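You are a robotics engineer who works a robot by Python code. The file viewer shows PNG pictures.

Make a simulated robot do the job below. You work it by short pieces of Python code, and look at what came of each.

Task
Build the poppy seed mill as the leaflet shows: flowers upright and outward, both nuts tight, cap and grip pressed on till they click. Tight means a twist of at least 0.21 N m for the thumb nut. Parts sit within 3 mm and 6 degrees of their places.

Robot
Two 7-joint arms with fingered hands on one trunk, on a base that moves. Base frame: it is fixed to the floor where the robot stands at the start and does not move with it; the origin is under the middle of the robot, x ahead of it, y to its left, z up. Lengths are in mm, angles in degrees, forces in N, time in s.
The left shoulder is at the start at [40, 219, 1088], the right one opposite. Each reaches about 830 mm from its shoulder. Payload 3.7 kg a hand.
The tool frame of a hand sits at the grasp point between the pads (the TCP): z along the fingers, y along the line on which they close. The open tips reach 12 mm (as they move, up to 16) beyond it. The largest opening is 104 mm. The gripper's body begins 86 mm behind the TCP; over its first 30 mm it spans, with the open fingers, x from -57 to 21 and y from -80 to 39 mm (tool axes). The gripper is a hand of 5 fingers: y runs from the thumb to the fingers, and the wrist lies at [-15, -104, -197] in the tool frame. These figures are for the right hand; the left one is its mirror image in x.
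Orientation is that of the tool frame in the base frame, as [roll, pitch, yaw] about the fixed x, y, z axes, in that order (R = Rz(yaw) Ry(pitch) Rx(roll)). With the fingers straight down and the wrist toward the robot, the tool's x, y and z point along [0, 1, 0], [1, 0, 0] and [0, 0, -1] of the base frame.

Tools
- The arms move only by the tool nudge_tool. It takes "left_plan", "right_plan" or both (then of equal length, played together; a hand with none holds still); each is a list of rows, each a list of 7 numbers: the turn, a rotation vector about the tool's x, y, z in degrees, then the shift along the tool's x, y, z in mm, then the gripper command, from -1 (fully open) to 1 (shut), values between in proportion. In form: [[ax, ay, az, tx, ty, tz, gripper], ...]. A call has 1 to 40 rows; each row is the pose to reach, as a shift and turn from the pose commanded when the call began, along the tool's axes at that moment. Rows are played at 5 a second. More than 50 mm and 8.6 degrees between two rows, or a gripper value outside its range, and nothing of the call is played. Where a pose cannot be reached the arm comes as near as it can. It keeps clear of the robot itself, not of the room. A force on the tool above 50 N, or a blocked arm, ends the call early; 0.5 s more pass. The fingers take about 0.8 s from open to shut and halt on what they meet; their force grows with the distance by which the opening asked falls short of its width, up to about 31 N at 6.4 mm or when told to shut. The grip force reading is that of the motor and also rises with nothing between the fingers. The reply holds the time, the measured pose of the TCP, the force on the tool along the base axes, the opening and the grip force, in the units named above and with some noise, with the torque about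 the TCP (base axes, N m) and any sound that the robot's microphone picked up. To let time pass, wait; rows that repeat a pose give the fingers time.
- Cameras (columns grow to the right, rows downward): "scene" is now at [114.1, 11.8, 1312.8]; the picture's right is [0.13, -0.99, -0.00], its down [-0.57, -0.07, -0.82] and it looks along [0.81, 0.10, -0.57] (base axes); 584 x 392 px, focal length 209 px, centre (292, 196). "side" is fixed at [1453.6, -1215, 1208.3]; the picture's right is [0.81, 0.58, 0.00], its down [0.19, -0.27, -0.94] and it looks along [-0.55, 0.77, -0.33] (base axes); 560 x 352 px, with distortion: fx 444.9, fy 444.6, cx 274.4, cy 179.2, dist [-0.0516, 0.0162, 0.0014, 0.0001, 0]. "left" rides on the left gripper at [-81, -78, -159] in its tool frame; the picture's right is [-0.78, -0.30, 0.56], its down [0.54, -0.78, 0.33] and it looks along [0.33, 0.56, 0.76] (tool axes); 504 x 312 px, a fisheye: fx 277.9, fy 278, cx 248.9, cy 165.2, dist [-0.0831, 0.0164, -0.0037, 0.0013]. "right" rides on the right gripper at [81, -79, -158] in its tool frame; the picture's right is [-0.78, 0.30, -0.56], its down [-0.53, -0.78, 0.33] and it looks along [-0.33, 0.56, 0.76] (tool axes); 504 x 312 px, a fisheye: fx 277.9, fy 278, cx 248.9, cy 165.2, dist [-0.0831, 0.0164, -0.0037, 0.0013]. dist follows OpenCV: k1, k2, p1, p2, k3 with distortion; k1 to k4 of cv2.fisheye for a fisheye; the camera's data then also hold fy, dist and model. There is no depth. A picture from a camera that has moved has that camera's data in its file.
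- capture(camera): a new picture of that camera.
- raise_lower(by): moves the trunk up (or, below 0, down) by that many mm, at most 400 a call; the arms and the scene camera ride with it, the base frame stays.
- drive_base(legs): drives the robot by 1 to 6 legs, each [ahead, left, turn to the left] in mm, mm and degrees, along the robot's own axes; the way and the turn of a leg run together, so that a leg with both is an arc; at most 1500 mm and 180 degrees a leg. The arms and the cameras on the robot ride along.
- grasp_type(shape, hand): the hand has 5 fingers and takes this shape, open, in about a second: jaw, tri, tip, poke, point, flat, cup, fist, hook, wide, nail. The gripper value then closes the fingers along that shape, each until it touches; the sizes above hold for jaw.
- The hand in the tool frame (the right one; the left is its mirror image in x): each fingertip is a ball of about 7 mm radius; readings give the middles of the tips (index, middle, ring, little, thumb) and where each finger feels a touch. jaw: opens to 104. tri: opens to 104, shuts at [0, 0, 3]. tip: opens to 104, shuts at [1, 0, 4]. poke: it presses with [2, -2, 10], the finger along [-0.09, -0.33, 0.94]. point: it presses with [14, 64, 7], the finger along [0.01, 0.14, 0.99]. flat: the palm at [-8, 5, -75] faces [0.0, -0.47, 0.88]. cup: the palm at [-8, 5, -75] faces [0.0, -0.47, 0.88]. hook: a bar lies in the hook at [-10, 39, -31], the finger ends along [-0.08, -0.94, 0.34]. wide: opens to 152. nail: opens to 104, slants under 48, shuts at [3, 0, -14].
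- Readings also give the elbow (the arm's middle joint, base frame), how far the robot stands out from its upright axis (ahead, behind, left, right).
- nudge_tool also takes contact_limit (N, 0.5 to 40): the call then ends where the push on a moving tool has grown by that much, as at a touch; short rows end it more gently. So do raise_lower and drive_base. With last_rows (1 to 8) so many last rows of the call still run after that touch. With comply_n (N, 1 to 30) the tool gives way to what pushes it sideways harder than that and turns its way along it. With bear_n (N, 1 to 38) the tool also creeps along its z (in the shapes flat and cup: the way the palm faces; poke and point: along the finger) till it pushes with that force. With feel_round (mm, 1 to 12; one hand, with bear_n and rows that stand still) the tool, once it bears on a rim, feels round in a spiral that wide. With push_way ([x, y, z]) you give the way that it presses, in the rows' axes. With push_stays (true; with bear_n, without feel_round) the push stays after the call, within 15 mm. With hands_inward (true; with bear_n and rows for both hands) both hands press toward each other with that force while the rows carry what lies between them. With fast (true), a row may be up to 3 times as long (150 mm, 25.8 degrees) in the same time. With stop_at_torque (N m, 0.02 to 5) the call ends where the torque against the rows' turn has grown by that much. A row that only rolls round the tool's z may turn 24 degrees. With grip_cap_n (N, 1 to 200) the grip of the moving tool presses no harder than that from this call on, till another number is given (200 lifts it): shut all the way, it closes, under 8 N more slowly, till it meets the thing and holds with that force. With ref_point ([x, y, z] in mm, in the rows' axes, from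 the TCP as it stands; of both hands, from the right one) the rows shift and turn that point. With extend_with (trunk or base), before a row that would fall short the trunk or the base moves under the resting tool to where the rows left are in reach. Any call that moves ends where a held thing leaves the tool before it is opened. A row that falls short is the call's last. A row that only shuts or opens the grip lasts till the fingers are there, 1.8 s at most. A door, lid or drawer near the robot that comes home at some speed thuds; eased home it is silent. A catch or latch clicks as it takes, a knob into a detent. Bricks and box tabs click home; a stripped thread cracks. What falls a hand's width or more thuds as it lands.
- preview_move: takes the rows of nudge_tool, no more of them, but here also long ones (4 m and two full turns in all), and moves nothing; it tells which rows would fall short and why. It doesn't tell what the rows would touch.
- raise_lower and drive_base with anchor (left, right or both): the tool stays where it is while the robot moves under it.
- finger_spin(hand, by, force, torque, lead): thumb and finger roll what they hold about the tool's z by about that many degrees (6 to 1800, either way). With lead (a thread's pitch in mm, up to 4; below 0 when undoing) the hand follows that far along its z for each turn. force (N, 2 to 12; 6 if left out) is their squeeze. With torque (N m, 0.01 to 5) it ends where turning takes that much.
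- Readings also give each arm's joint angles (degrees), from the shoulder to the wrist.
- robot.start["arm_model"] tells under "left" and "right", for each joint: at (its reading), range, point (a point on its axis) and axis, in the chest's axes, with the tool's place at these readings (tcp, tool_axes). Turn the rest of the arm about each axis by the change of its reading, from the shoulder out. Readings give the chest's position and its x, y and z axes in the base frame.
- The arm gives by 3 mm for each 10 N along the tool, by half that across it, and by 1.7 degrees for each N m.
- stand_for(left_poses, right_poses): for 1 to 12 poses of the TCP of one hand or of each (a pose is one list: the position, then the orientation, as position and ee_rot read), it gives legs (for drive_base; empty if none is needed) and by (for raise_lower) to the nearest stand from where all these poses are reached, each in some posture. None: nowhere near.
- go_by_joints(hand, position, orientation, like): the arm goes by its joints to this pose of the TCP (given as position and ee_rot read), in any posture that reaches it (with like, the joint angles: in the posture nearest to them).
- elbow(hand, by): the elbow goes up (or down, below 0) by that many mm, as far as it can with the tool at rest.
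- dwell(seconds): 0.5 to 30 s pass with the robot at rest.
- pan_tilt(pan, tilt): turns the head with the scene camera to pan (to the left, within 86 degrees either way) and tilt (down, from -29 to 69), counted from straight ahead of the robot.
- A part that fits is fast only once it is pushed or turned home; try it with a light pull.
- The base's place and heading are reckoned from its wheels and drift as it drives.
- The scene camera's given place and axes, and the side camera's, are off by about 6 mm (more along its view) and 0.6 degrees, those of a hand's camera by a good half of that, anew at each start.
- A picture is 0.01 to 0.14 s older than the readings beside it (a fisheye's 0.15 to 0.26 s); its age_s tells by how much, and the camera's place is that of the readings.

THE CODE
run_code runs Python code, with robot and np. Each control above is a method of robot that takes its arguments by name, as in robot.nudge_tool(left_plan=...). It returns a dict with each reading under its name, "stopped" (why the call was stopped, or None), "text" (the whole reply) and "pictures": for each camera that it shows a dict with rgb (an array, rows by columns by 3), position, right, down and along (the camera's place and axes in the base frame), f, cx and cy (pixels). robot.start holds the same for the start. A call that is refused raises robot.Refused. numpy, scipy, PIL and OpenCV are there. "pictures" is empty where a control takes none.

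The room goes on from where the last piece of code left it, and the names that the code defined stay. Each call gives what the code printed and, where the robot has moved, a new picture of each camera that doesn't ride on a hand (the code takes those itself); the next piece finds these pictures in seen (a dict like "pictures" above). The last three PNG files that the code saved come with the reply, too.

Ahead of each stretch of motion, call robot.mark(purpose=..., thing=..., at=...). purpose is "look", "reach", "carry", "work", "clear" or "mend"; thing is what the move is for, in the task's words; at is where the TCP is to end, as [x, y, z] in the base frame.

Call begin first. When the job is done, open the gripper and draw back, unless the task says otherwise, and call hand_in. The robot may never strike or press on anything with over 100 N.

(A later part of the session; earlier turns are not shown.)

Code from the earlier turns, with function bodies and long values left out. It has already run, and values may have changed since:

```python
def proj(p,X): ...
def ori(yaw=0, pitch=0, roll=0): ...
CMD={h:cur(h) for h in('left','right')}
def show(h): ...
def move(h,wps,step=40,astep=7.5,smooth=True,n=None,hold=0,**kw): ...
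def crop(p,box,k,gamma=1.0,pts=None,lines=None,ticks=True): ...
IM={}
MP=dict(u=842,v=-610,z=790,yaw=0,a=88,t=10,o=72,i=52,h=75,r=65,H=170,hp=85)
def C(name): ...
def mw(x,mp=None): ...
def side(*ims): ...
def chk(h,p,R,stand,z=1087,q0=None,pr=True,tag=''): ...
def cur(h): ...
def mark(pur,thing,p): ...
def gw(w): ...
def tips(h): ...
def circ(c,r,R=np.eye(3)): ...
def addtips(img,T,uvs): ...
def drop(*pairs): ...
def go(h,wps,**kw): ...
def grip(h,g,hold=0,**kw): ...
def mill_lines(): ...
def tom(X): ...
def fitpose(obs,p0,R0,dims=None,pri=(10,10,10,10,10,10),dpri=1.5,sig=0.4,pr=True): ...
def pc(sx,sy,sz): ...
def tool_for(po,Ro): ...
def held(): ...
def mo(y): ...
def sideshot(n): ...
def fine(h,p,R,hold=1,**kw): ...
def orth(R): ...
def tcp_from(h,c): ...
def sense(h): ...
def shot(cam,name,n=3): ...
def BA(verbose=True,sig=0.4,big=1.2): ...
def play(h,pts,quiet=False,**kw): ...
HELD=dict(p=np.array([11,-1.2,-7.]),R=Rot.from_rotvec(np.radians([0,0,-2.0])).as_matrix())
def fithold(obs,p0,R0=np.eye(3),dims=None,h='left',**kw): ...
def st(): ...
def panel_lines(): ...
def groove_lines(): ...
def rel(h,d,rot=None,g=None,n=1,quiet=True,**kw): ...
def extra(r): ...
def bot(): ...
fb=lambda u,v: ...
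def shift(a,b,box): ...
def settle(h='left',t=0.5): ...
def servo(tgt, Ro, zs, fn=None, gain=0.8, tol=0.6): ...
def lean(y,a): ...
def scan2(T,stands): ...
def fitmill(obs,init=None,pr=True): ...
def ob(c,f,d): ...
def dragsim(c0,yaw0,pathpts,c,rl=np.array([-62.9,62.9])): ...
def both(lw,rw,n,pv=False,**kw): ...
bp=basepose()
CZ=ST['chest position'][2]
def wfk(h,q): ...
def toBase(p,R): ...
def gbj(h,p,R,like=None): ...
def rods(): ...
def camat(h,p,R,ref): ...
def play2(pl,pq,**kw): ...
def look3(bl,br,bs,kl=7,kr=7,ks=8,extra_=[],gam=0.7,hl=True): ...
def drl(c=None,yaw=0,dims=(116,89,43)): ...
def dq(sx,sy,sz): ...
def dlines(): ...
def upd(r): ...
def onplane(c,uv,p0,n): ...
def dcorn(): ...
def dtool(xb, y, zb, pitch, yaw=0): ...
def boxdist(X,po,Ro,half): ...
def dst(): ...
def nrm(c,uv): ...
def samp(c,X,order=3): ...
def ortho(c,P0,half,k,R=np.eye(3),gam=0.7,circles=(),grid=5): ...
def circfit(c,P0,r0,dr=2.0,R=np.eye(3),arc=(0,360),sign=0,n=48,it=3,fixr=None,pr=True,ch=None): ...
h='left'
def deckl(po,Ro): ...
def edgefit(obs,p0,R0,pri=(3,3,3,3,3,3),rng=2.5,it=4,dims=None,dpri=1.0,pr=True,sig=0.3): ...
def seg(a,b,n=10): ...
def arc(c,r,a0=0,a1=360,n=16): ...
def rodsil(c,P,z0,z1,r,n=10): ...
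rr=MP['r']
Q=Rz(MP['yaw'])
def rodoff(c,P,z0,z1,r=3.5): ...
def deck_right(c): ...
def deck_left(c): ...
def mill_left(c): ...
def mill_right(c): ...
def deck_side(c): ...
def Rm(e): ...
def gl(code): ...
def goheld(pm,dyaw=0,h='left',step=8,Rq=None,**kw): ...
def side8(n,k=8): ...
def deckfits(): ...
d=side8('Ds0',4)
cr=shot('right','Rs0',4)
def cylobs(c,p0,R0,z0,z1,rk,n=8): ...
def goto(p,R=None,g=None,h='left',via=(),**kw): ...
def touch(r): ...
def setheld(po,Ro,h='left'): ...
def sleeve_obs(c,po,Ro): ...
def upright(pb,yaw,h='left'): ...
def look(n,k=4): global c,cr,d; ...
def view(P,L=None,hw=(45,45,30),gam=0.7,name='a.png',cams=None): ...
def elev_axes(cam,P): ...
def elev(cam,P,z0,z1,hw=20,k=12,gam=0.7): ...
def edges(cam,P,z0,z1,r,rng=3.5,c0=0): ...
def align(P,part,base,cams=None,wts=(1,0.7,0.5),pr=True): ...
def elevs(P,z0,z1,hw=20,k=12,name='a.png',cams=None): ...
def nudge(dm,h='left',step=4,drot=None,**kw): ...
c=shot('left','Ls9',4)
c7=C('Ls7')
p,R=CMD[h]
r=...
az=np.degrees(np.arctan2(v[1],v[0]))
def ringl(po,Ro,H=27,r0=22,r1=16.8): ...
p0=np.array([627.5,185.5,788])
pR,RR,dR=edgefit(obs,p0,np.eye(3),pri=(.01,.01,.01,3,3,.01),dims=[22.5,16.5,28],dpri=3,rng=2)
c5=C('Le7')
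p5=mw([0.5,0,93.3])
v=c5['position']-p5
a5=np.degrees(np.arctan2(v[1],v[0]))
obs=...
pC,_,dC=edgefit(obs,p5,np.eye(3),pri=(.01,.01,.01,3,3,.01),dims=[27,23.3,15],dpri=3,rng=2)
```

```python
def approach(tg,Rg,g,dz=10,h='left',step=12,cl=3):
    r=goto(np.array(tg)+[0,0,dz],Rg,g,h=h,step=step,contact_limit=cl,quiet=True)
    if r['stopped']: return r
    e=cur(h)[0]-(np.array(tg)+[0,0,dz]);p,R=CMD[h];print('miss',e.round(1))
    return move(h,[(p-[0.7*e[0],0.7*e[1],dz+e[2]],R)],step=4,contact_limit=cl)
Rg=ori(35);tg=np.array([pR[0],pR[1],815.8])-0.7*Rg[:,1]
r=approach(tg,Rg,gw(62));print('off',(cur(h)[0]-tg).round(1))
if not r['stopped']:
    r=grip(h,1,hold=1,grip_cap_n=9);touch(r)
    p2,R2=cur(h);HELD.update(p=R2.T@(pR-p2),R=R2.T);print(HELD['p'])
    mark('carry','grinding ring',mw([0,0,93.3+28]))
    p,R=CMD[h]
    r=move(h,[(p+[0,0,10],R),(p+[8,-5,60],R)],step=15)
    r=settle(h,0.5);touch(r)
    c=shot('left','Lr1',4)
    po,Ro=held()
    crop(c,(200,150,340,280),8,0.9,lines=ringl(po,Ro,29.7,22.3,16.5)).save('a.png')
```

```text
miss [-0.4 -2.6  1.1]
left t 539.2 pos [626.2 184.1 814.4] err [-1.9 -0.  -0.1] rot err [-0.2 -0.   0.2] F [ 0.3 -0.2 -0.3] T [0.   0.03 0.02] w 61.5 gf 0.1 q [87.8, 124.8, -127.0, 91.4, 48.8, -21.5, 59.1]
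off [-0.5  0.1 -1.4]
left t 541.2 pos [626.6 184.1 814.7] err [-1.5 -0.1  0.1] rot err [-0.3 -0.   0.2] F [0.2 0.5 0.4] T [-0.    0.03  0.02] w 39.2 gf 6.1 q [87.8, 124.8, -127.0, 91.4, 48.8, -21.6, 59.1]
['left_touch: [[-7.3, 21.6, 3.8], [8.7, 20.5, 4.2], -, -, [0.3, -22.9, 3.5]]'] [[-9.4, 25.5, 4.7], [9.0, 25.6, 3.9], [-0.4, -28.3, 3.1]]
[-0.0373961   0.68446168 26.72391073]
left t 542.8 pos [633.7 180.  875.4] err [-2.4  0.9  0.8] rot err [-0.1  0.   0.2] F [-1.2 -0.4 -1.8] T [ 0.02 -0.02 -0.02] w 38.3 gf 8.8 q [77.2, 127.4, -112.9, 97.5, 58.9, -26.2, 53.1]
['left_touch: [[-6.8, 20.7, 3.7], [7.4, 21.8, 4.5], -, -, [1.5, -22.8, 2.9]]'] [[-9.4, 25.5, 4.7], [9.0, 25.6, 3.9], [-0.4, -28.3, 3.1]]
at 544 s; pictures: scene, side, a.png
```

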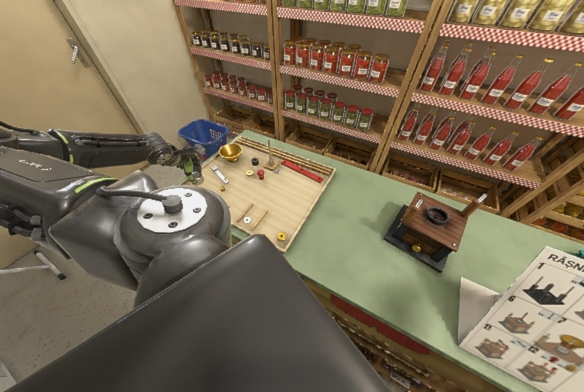

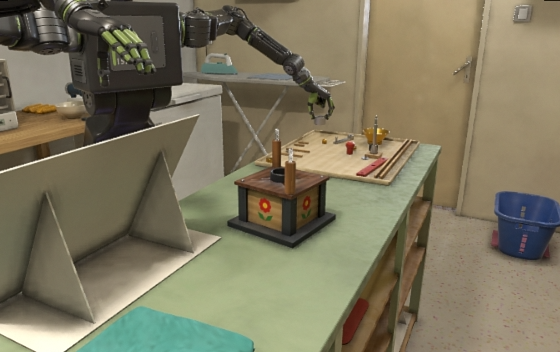

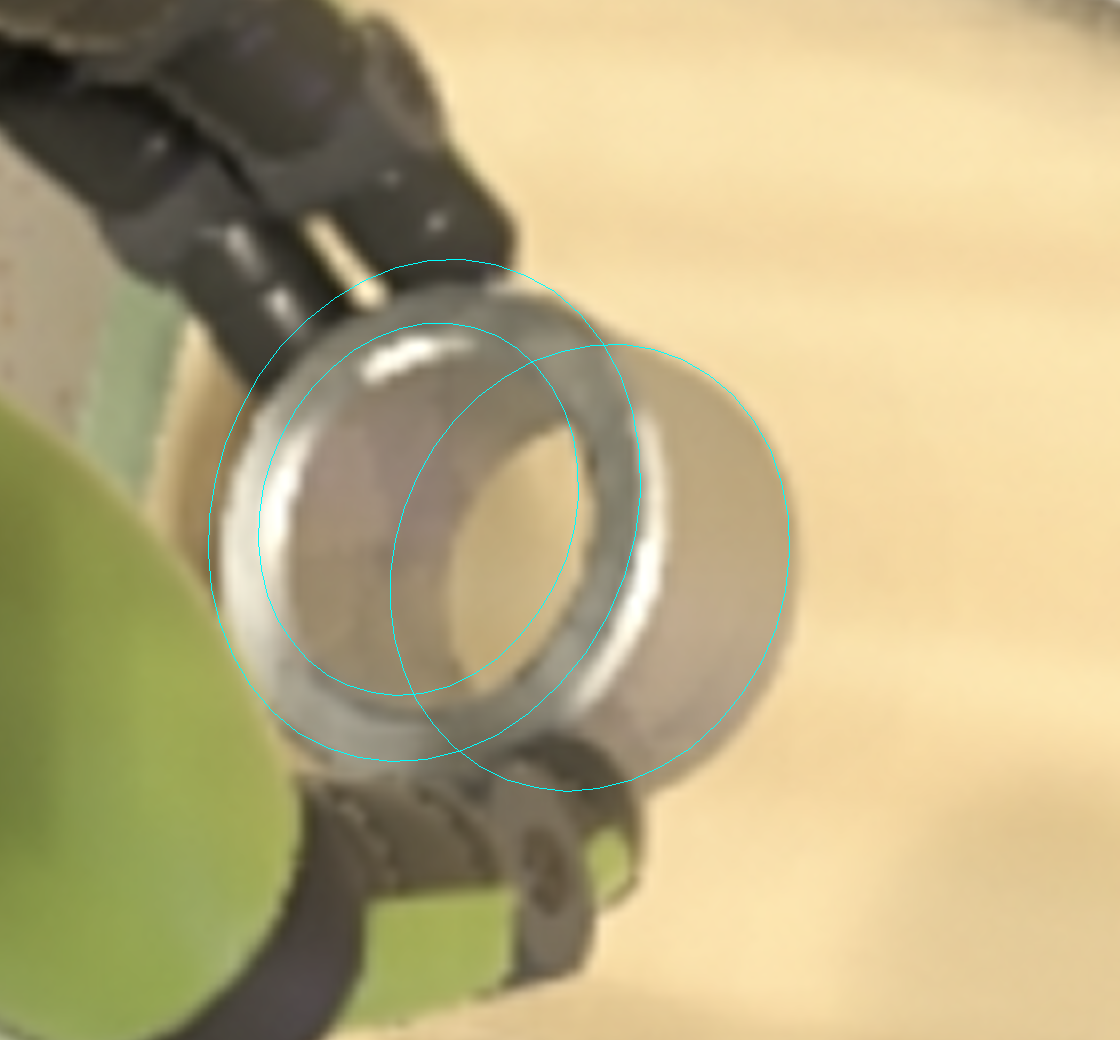

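```python
def ring_obs(c,po,Ro):
    v=Ro.T@(c['position']-po);az=np.degrees(np.arctan2(v[1],v[0]))
    return [(c,lambda d:arc([0,0,d[2]],d[0],az+130,az+200,8)),(c,lambda d:arc([0,0,d[2]],d[1],az-50,az+50,10)),(c,lambda d:arc([0,0,0],d[0],az-50,az+70,14)),(c,lambda d:arc([0,0,0],d[1],az+135,az+225,10))]
po,Ro=held();po=po+[0,0,-1.5]
po,Ro,dd=edgefit(ring_obs(c,po,Ro),po,Ro,pri=(3,3,.01,3,3,2),dims=[22.3,16.5,29.5],dpri=(0.3,0.3,1),rng=2.5);setheld(po,Ro)
crop(c,(200,150,340,280),8,0.9,lines=ringl(po,Ro,dd[2],dd[0],dd[1])+[circ(po,dd[1],Ro)]).save('a.png')
```

```text
edgefit [-1.08 -0.34 -0.   -1.28 -0.67  0.51] dims [22.72 16.46 28.35] sd [0.65 0.33 0.01 0.2  1.08 1.7  0.28 0.24 0.55] mean res [-0.04, 0.0, 0.02, 0.04]
held [ 0.15 -0.75 27.71] axis in tool [ 0.015  0.009 -1.   ]
at 544 s; pictures: a.png
```

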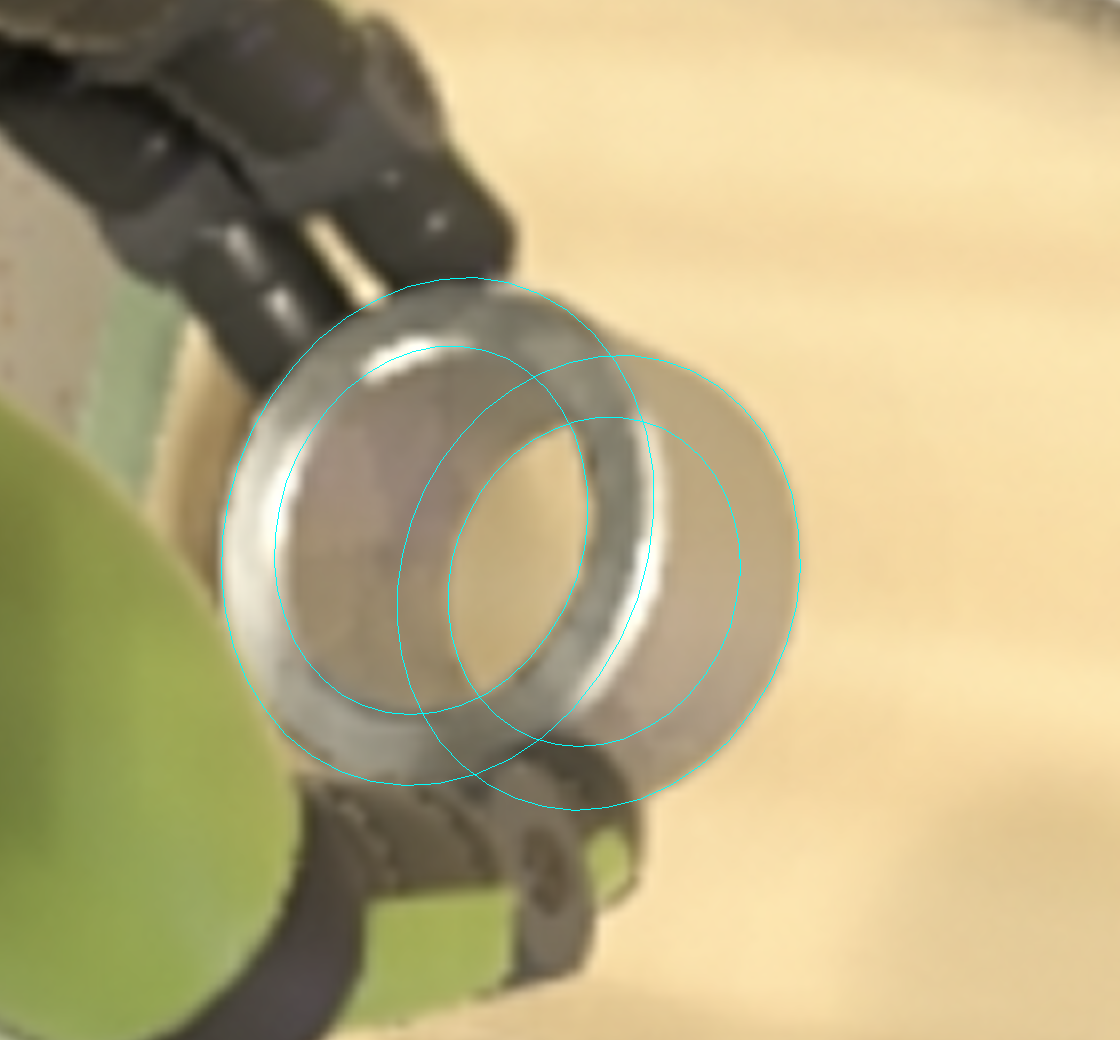

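```python
pt,Rt=upright(mw([0.3,0,115.5]),20);print(pt)
r=move(h,[([700,70,950],ori(28)),([785,-150,1010],Rt),([820,-430,1030],Rt),([pt[0],pt[1]+8,1028],Rt),([pt[0],pt[1],990],Rt)],step=36,quiet=True)
r=move(h,[(pt,Rt)],step=8,contact_limit=3)
r=settle(h,0.5);touch(r)
look('r2',3)
po,Ro=held()
po,Ro,dd=edgefit(ring_obs(c,po,Ro),po,Ro,pri=(2,2,.01,3,3,0.5),dims=[22.7,16.46,28.35],dpri=(0.1,0.1,.2),rng=2.0);print(tom(po),(Q.T@Ro[:,2]).round(3))
CL=[(x,(255,255,0)) for x in ringl(mw([0,0,93.3]),np.eye(3),15.8,28,23.8)]
view(mw([0,0,118]),ringl(po,Ro,28.35,22.7,16.5)+CL,(62,40,25),name='b.png')
elevs((0,0),70,150,hw=36,k=9)
```

```text
[ 835.75959929 -595.45879021  938.98848678]
left t 554.5 pos [ 835.1 -594.3  939.2] err [-0.7  1.2  0.2] rot err [0.1 0.  0.3] F [ 0.5  0.  -2.1] T [-0.   -0.01 -0.01] w 37.6 gf 9.0 q [77.4, 9.3, -81.9, 66.4, 39.1, -96.9, 96.8]
['left_touch: [[-6.6, 20.3, 5.1], [8.3, 22.0, 4.0], -, -, [1.5, -22.1, 3.0]]'] [[-9.4, 25.5, 4.7], [9.0, 25.6, 3.9], [-0.4, -28.3, 3.1]]
edgefit [ 0.17  0.73 -0.   -0.03 -0.45  0.05] dims [22.73 16.39 28.48] sd [0.39 0.37 0.01 0.13 0.29 0.43 0.08 0.13 0.21] mean res [0.11, 0.03, -0.06, -0.09]
[ -0.54789917   0.76507398 115.92697739] [ 0.013 -0.005  1.   ]
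at 556 s; pictures: scene, side, b.png, a.png
```

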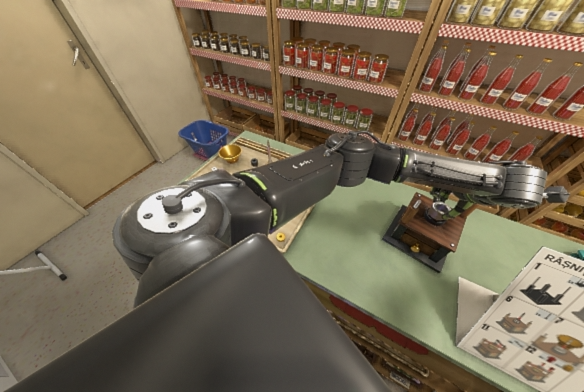

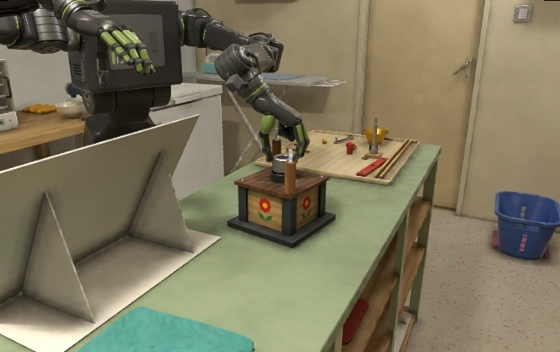

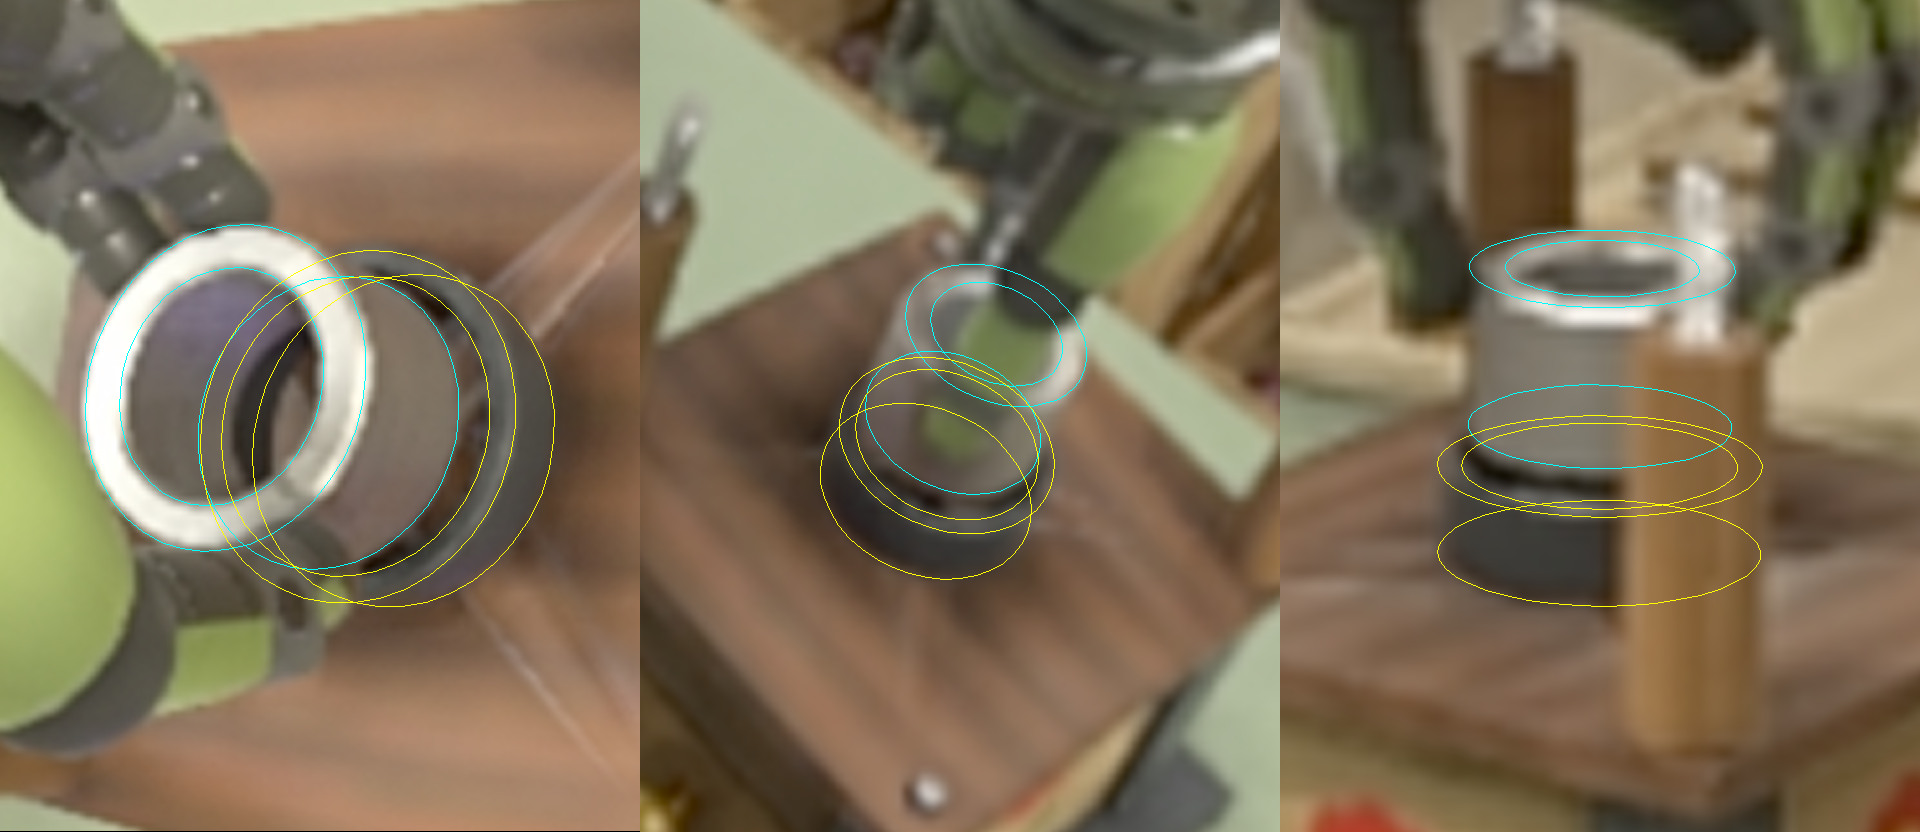

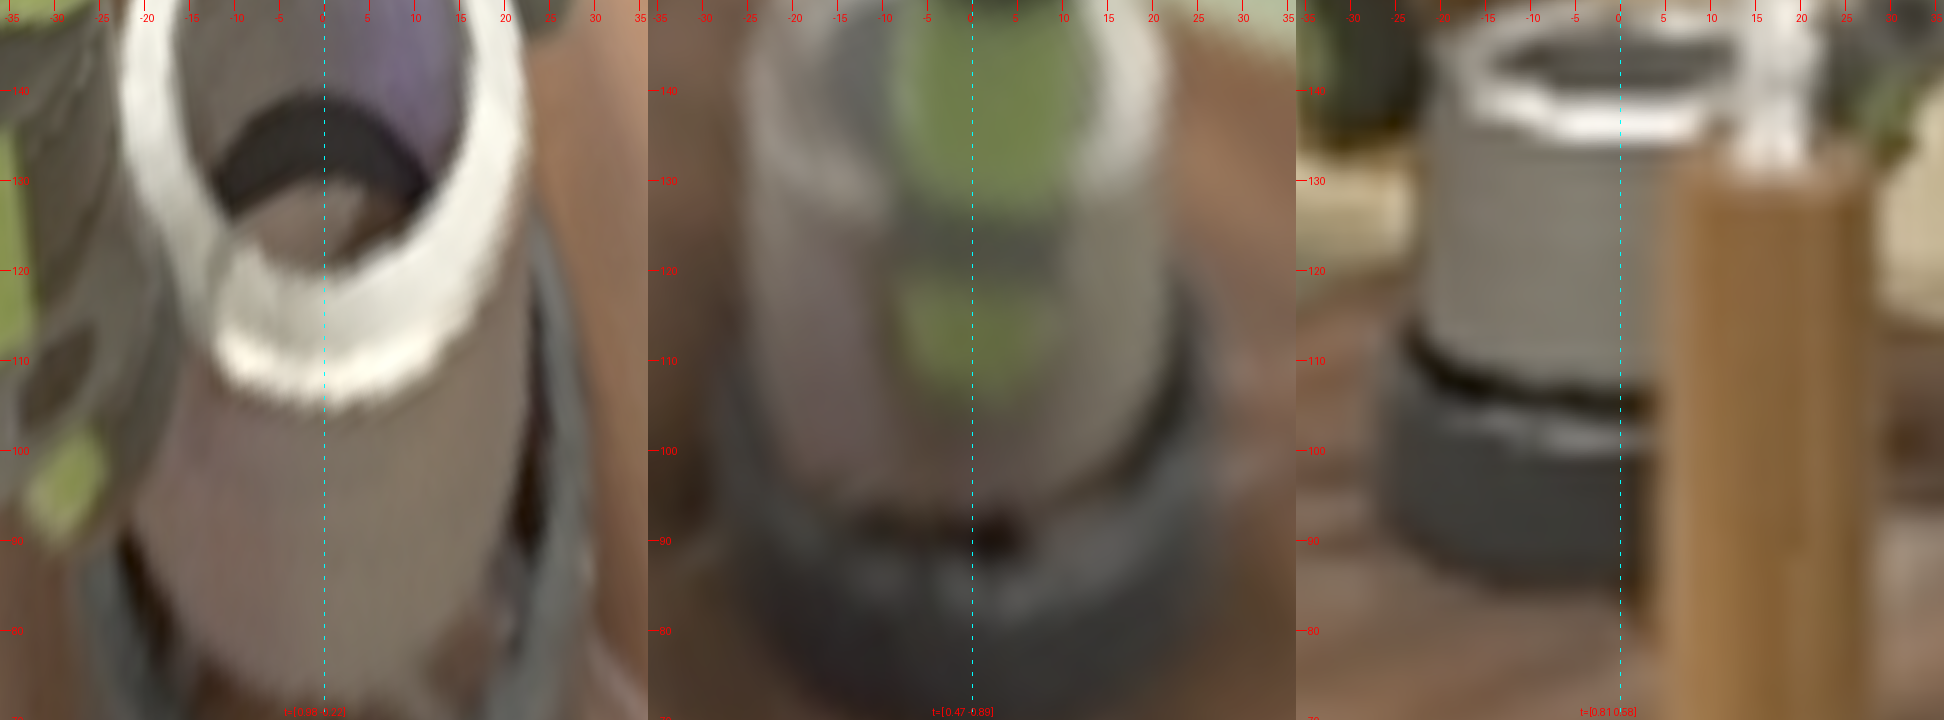

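```python
p5=mw([0.8,0,93.3]);v=c['position']-p5;a5=np.degrees(np.arctan2(v[1],v[0]))
obs=[(c,arc([0,0,15.74],23.78,a5-60,a5+80,16)),(c,arc([0,0,0],28.05,a5-50,a5+70,14)),(c,arc([0,0,15.74],28.05,a5-40,a5+100,14)),(c,arc([0,0,0],23.78,a5+160,a5+195,5))]
pC,_,_=edgefit(obs,p5,np.eye(3),pri=(.01,.01,.01,3,3,.01),rng=1.6);print(tom(pC))
e=(tom(pC)-tom(po))[:2];print('need',e)
err=Q.T@(cur(h)[0]-CMD[h][0]);print(err)
r=nudge([e[0]*0.7,e[1]*0.7,-4],step=2.5,contact_limit=2,quiet=True)
p_,R_=cur(h);setheld_=None
print(tom(held()[0]))
look('r3',2)
po,Ro=held()
po,Ro,dd=edgefit(ring_obs(c,po,Ro),po,Ro,pri=(2,2,.01,3,3,0.5),dims=[22.7,16.46,28.35],dpri=(0.1,0.1,.2),rng=2.0);print(tom(po),(Q.T@Ro[:,2]).round(3))
obs=[(c,)+o_[1:] for o_ in obs[:3]]
pC,_,_=edgefit(obs,p5,np.eye(3),pri=(.01,.01,.01,3,3,.01),rng=1.6);print(tom(pC),'need',(tom(pC)-tom(po))[:2])
elevs((0,0),70,150,hw=36,k=9)
```

```text
edgefit [ 0.   -0.   -0.   -0.32  0.08  0.  ] dims [] sd [0.01 0.01 0.01 0.1  0.07 0.01] mean res [0.31, -0.08, -0.09, 0.48]
[4.66574775e-01 1.50386449e-02 9.33003175e+01]
need [ 1.01447394 -0.75003534]
[-0.76322571  1.17698014  0.37832052]
[  0.11660634   2.08821091 111.50905537]
edgefit [ 0.3   0.57 -0.   -0.09 -0.51 -0.  ] dims [22.71 16.4  28.45] sd [0.37 0.33 0.01 0.13 0.29 0.42 0.08 0.12 0.19] mean res [0.07, -0.03, -0.03, -0.05]
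[ -0.16158457   1.57780024 111.6051305 ] [ 0.012 -0.007  1.   ]
edgefit [-0.    0.    0.   -0.29  1.68  0.  ] dims [] sd [0.01 0.01 0.01 0.1  0.06 0.01] mean res [-0.11, 0.03, 0.13]
[ 0.20830841  1.60251135 93.30010559] need [0.36989298 0.02471111]
at 560 s; pictures: scene, side, a.png
```

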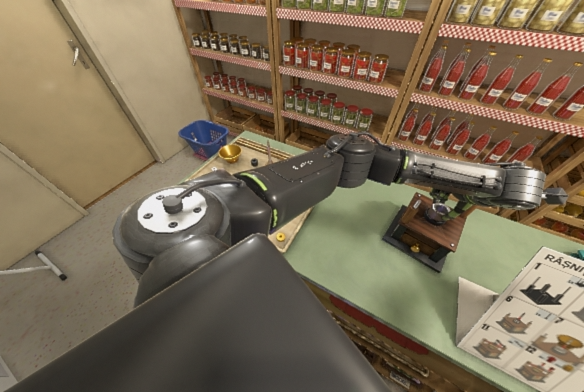

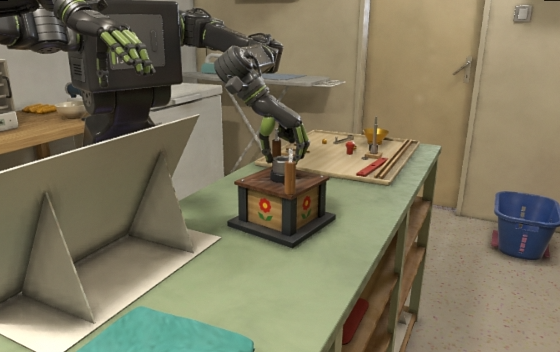

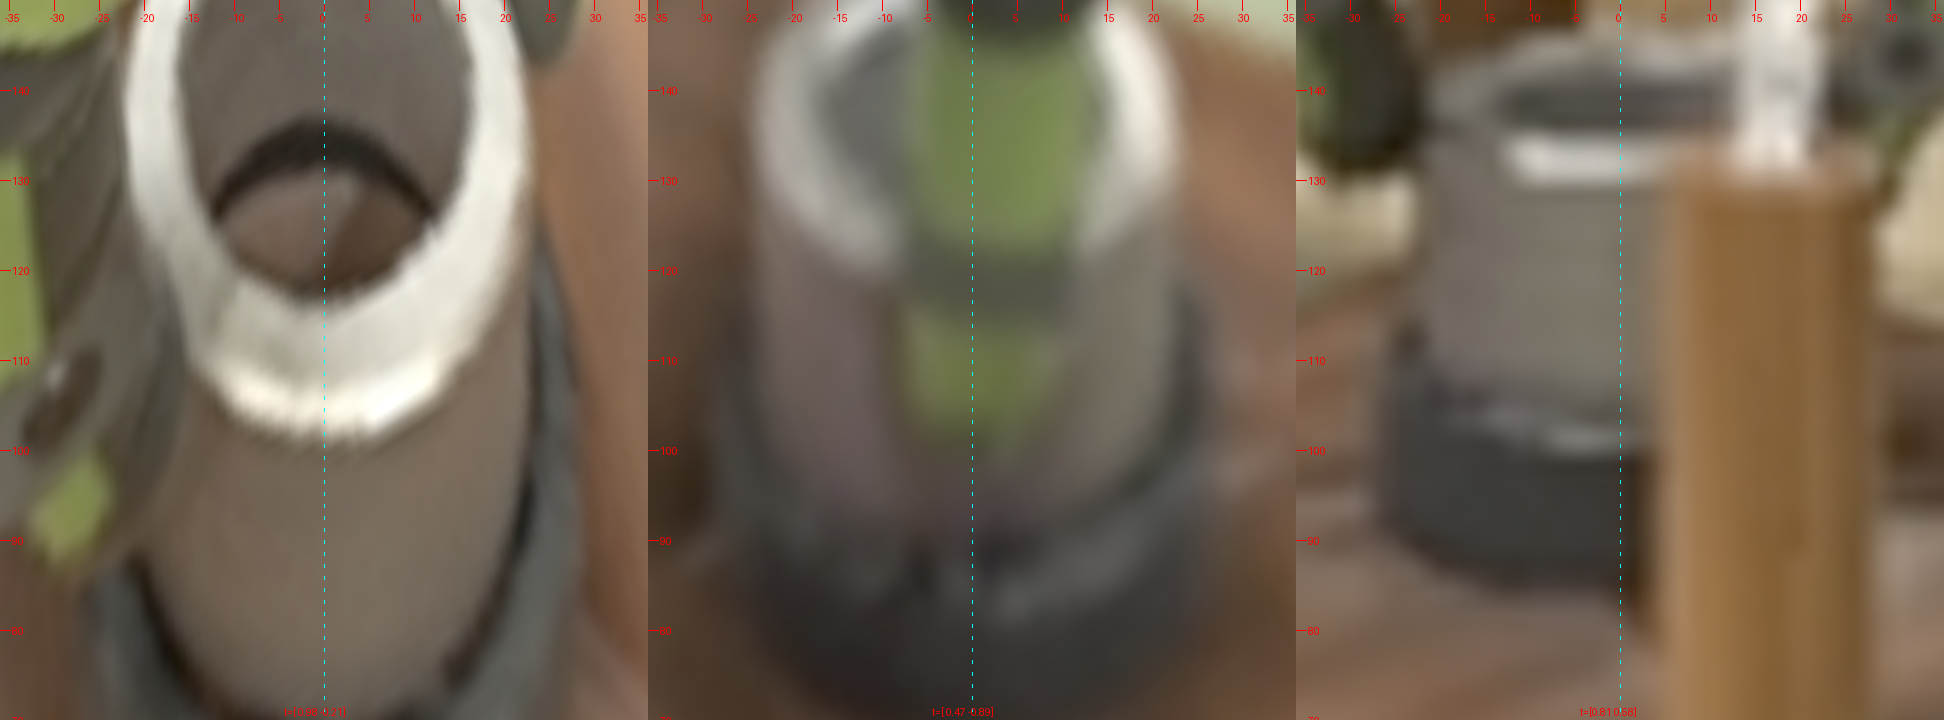

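```python
r=nudge([0.2,0,-20],step=2.5,contact_limit=2.5);print(tom(held()[0]))
look('r4',2)
po,Ro=held()
po,Ro,dd=edgefit(ring_obs(c,po,Ro)[:2],po,Ro,pri=(2,2,.01,3,3,0.5),dims=[22.7,16.46,28.35],dpri=(0.1,0.1,.2),rng=2.0);print(tom(po),(Q.T@Ro[:,2]).round(3))
view(mw([0,0,112]),None,(62,40,25),name='b.png')
elevs((0,0),70,150,hw=36,k=9)
```

```text
left t 564.1 pos [ 836.4 -594.5  918.8] err [0. 0. 0.] rot err [0. 0. 0.] F [ 0.7 -0.1 -1.2] T [0.   0.   0.01] w 36.6 gf 9.1 q [75.4, 8.7, -82.3, 64.7, 37.7, -94.9, 97.2]
  | stopped in row 9 (left hand): the force on the tool changed by as much as was asked; the commanded pose now lies on the row's line, as far along as the tool got
[ 0.68989178  1.06618681 95.30649626]
edgefit [-0.2   0.7  -0.   -0.35 -0.41 -0.01] dims [22.7  16.46 28.35] sd [0.54 0.69 0.01 0.4  0.54 0.48 0.1  0.1  0.2 ] mean res [-0.01, 0.01]
[ 0.34662447  0.65659851 95.28382229] [0.014 0.003 1.   ]
at 565 s; pictures: scene, side, b.png, a.png
```

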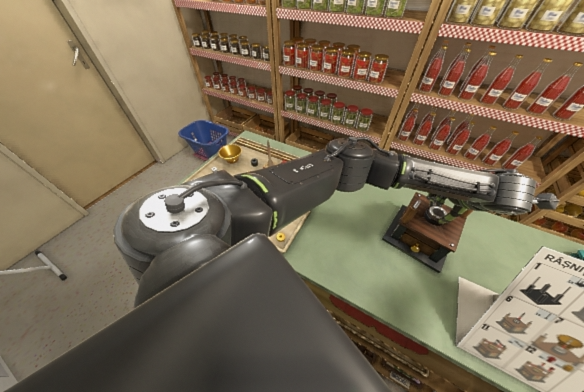

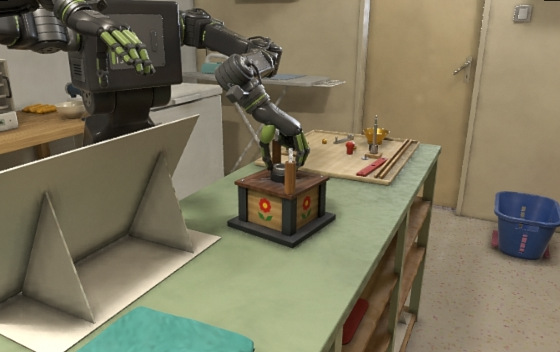

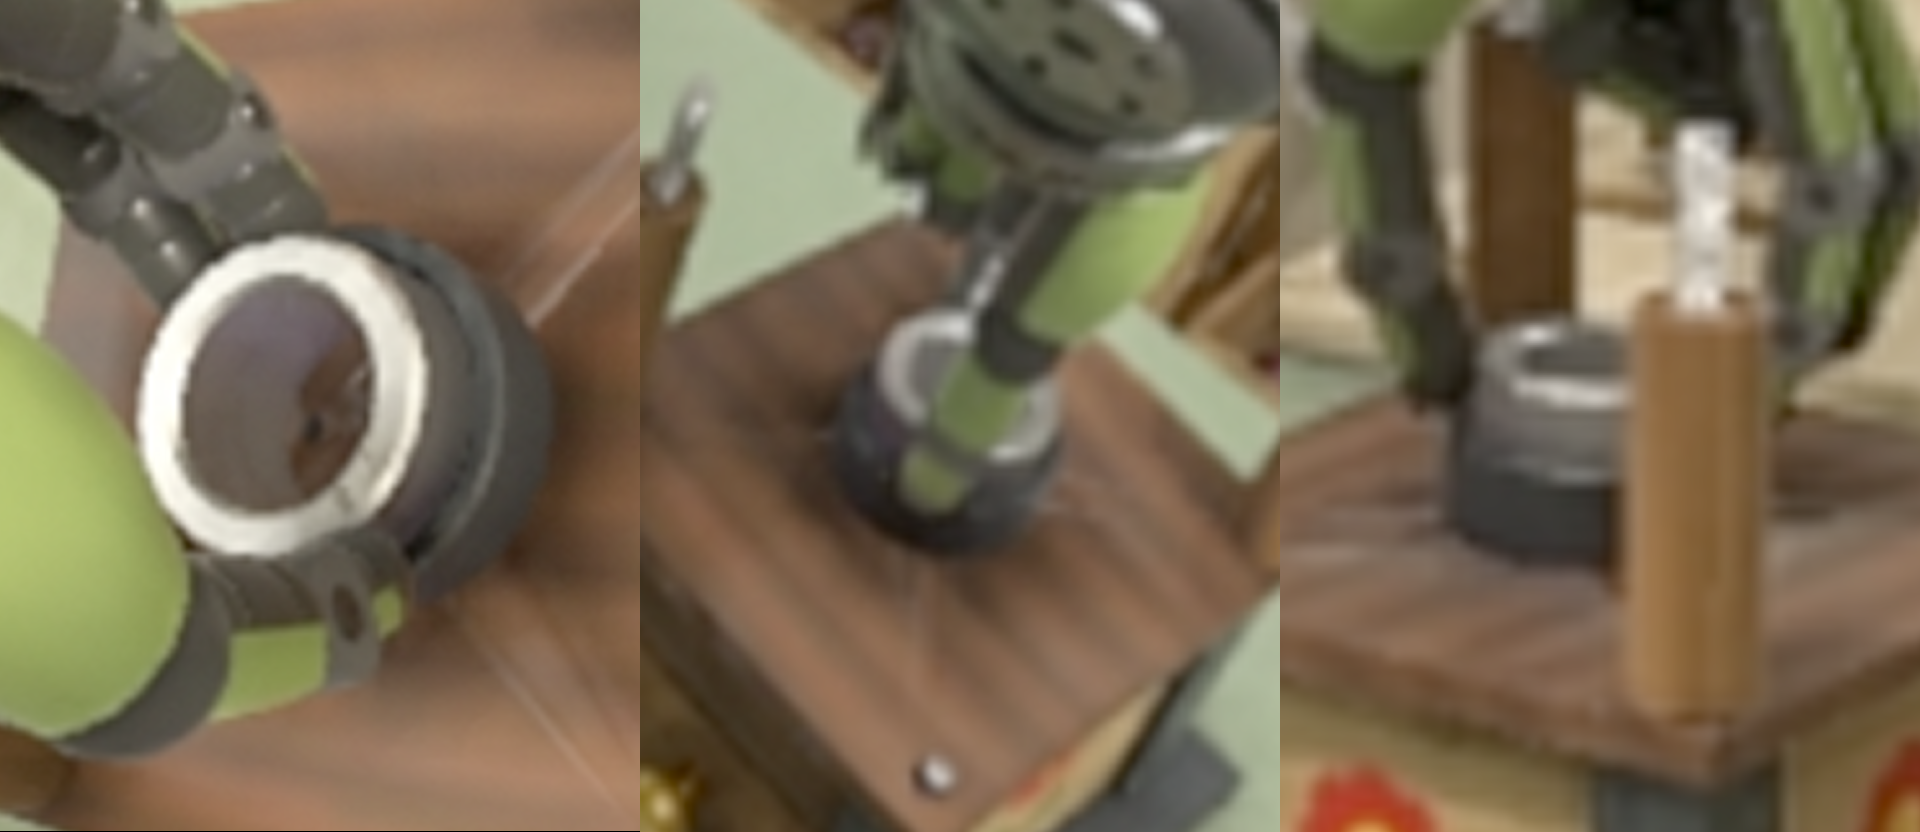

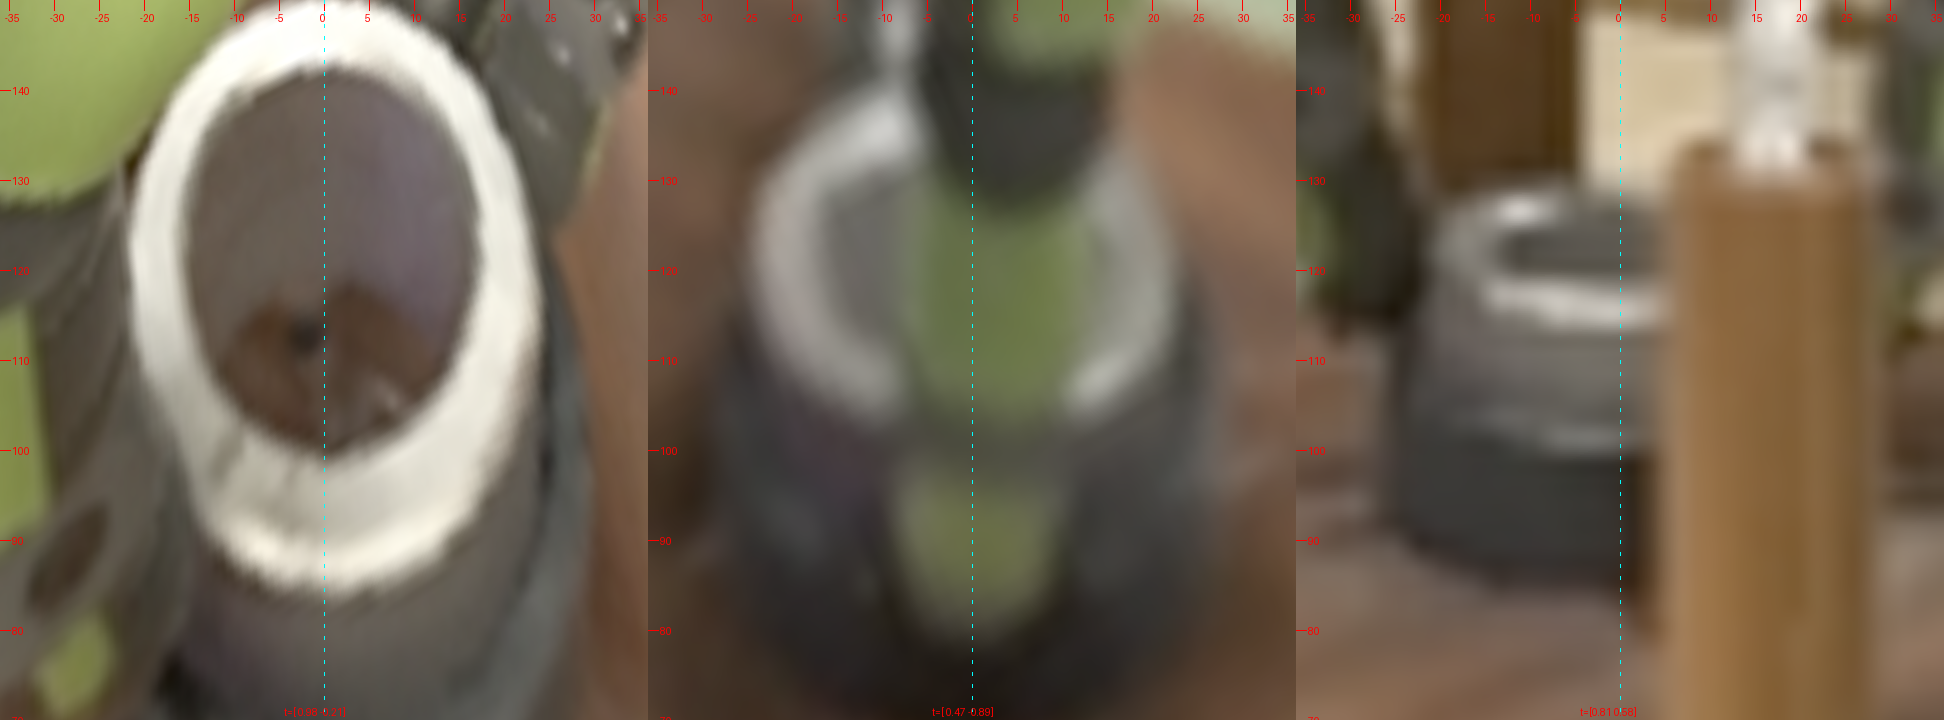

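```python
Ps=np.array([890,24,860.])
cands=[]
for n in IM:
    try: cam=C(n)
    except Exception: continue
    if n[0] not in 'LR': continue
    uv=proj(cam,np.array([[890,24,929.],[890,24,790.]]));dist=np.linalg.norm(cam['position']-Ps)
    if (uv[:,0]>0).all() and (uv[:,0]<504).all() and (uv[:,1]>0).all() and (uv[:,1]<312).all() and (Ps-cam['position'])@cam['along']>0: cands.append((round(dist),n,uv.round().tolist()))
print(sorted(cands)[:12])
def elevw(cam,P,z0,z1,hw=30,k=6,gam=0.8):
    q=tom([P[0],P[1],0]);return elev(cam,(q[0],q[1]),z0-MP['z'],z1-MP['z'],hw,k,gam)
side(*[elevw(C(n),(890,24),770,945,hw=26) for _,n,_ in sorted(cands)[:5]],elevw(d,(890,24),770,945,hw=26)).save('a.png')
for y in(-40,-20,0,20,40): chk('left',[890,24,890],ori(y),bp,z=CZ,tag='shaft %d'%y)
for y in(-20,0,20): chk('left',mw([0,0,300]),ori(y),bp,z=CZ,tag='millhi %d'%y)
```

```text
[(192, 'L9', [[355.0, 296.0], [386.0, 278.0]]), (192, 'L9b', [[355.0, 295.0], [386.0, 278.0]]), (266, 'L3', [[431.0, 181.0], [425.0, 215.0]]), (332, 'Le2', [[67.0, 80.0], [156.0, 129.0]]), (352, 'Le0', [[107.0, 100.0], [189.0, 145.0]]), (352, 'Le1', [[107.0, 100.0], [189.0, 145.0]]), (365, 'Ld4', [[170.0, 7.0], [239.0, 67.0]]), (375, 'Ld13', [[173.0, 14.0], [242.0, 79.0]]), (377, 'Ld1', [[123.0, 283.0], [222.0, 272.0]]), (380, 'Ld2', [[133.0, 282.0], [230.0, 269.0]]), (380, 'Le3', [[138.0, 120.0], [211.0, 159.0]]), (385, 'Ld3', [[154.0, 280.0], [250.0, 266.0]])]
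shaft -40  left err 0 margin 39 [ 31  70 -20  41 102 -67 -64] elbow [ 545.    3. 1116.]
shaft -20  left err 0 margin 53 [ 22  82 -34  59 111 -43 -35] elbow [ 515.   33. 1158.]
shaft 0    left err 0 margin 59 [ 34  88 -55  70  91 -34   7] elbow [ 508.   40. 1184.]
shaft 20   left err 0 margin 60 [ 38  87 -57  76  64 -42  48] elbow [ 511.   38. 1182.]
shaft 40   left err 0 margin 58 [ 43  83 -59  78  52 -57  72] elbow [ 525.   29. 1168.]
millhi -20 left err 0 margin 37 [101  22 -90  79  67 -78  62] elbow [ 672. -262. 1259.]
millhi 0   left err 0 margin 32 [ 107   16 -101   74   71  -83   82] elbow [ 660. -295. 1291.]
millhi 20  left err 0 margin 25 [ 111    7 -109   65   79  -90   98] elbow [ 643. -337. 1310.]
at 565 s; pictures: a.png
```

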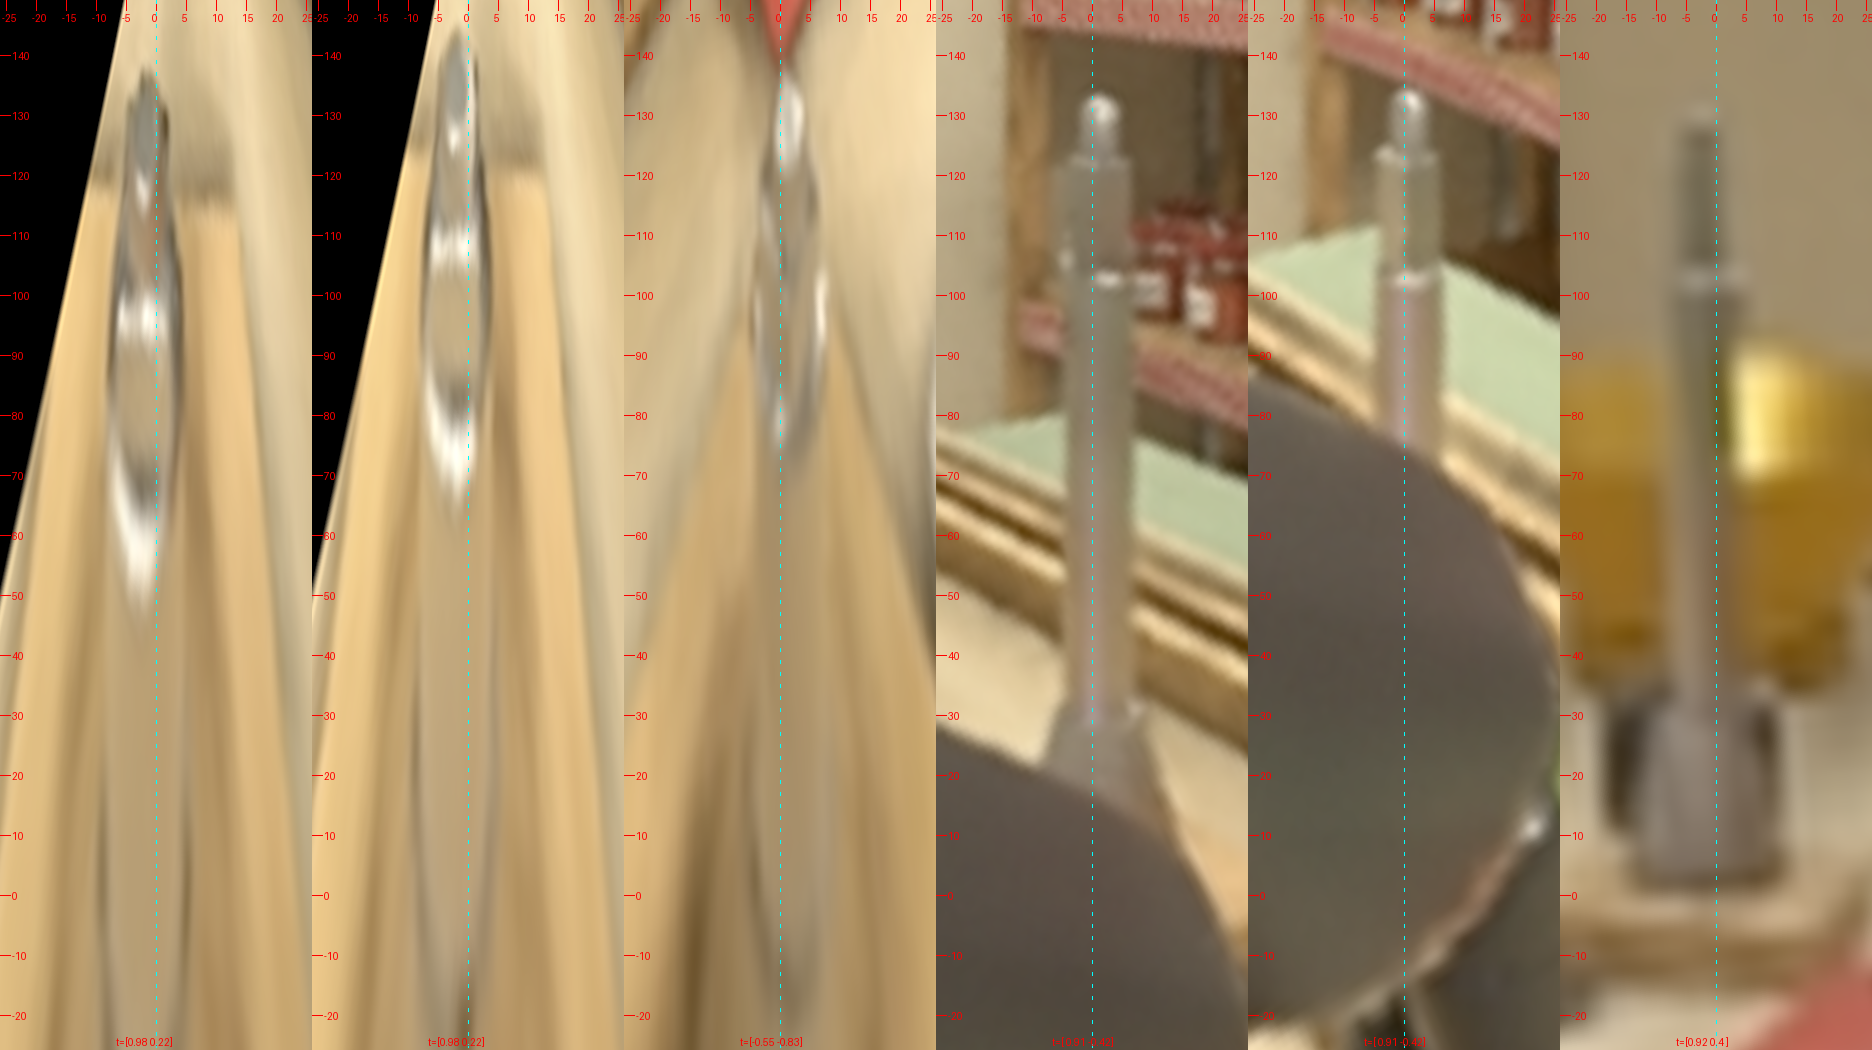

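```python
p,R=CMD[h]
mark('clear','grinding ring',p+[0,0,95])
r=grip(h,gw(62),quiet=True)
r=move(h,[(p+[0,0,92],R)],step=28,quiet=True)
mark('reach','shaft',[890,24,888])
r=move(h,[([850,-440,1022],ori(20),gw(50)),([880,-150,1005],ori(20),gw(40)),([890,24,953],ori(20),gw(36))],step=42)
settle(h,0.6);show(h)
look('h0',5)
crop(c,(220,130,380,280),8,0.9).save('a.png')
view(mw([0,0,118]),[(x,(255,255,0)) for x in ringl(mw([0,0,93.3]),np.eye(3),28.4,22.7,16.5)],(45,30),cams=(cr,d),name='b.png')
```

```text
left t 572.2 pos [891.5  24.1 951.3] err [ 1.5  0.1 -1.7] rot err [ 0.2  0.1 -0.1] F [-0.9  0.8  0.6] T [0.   0.   0.01] w 36.7 gf 0.0 q [64.4, 90.1, -74.6, 79.7, 66.9, -50.4, 43.4]
left t 572.9 pos [891.6  23.8 951.1] err [ 1.6 -0.2 -1.9] rot err [ 0.1  0.2 -0.1] F [-0.5  0.3  0.5] T [ 0.   -0.03 -0.03] w 36.7 gf 0.0 q [64.4, 90.1, -74.6, 79.6, 67.0, -50.4, 43.3]
at 574 s; pictures: scene, side, a.png, b.png
```

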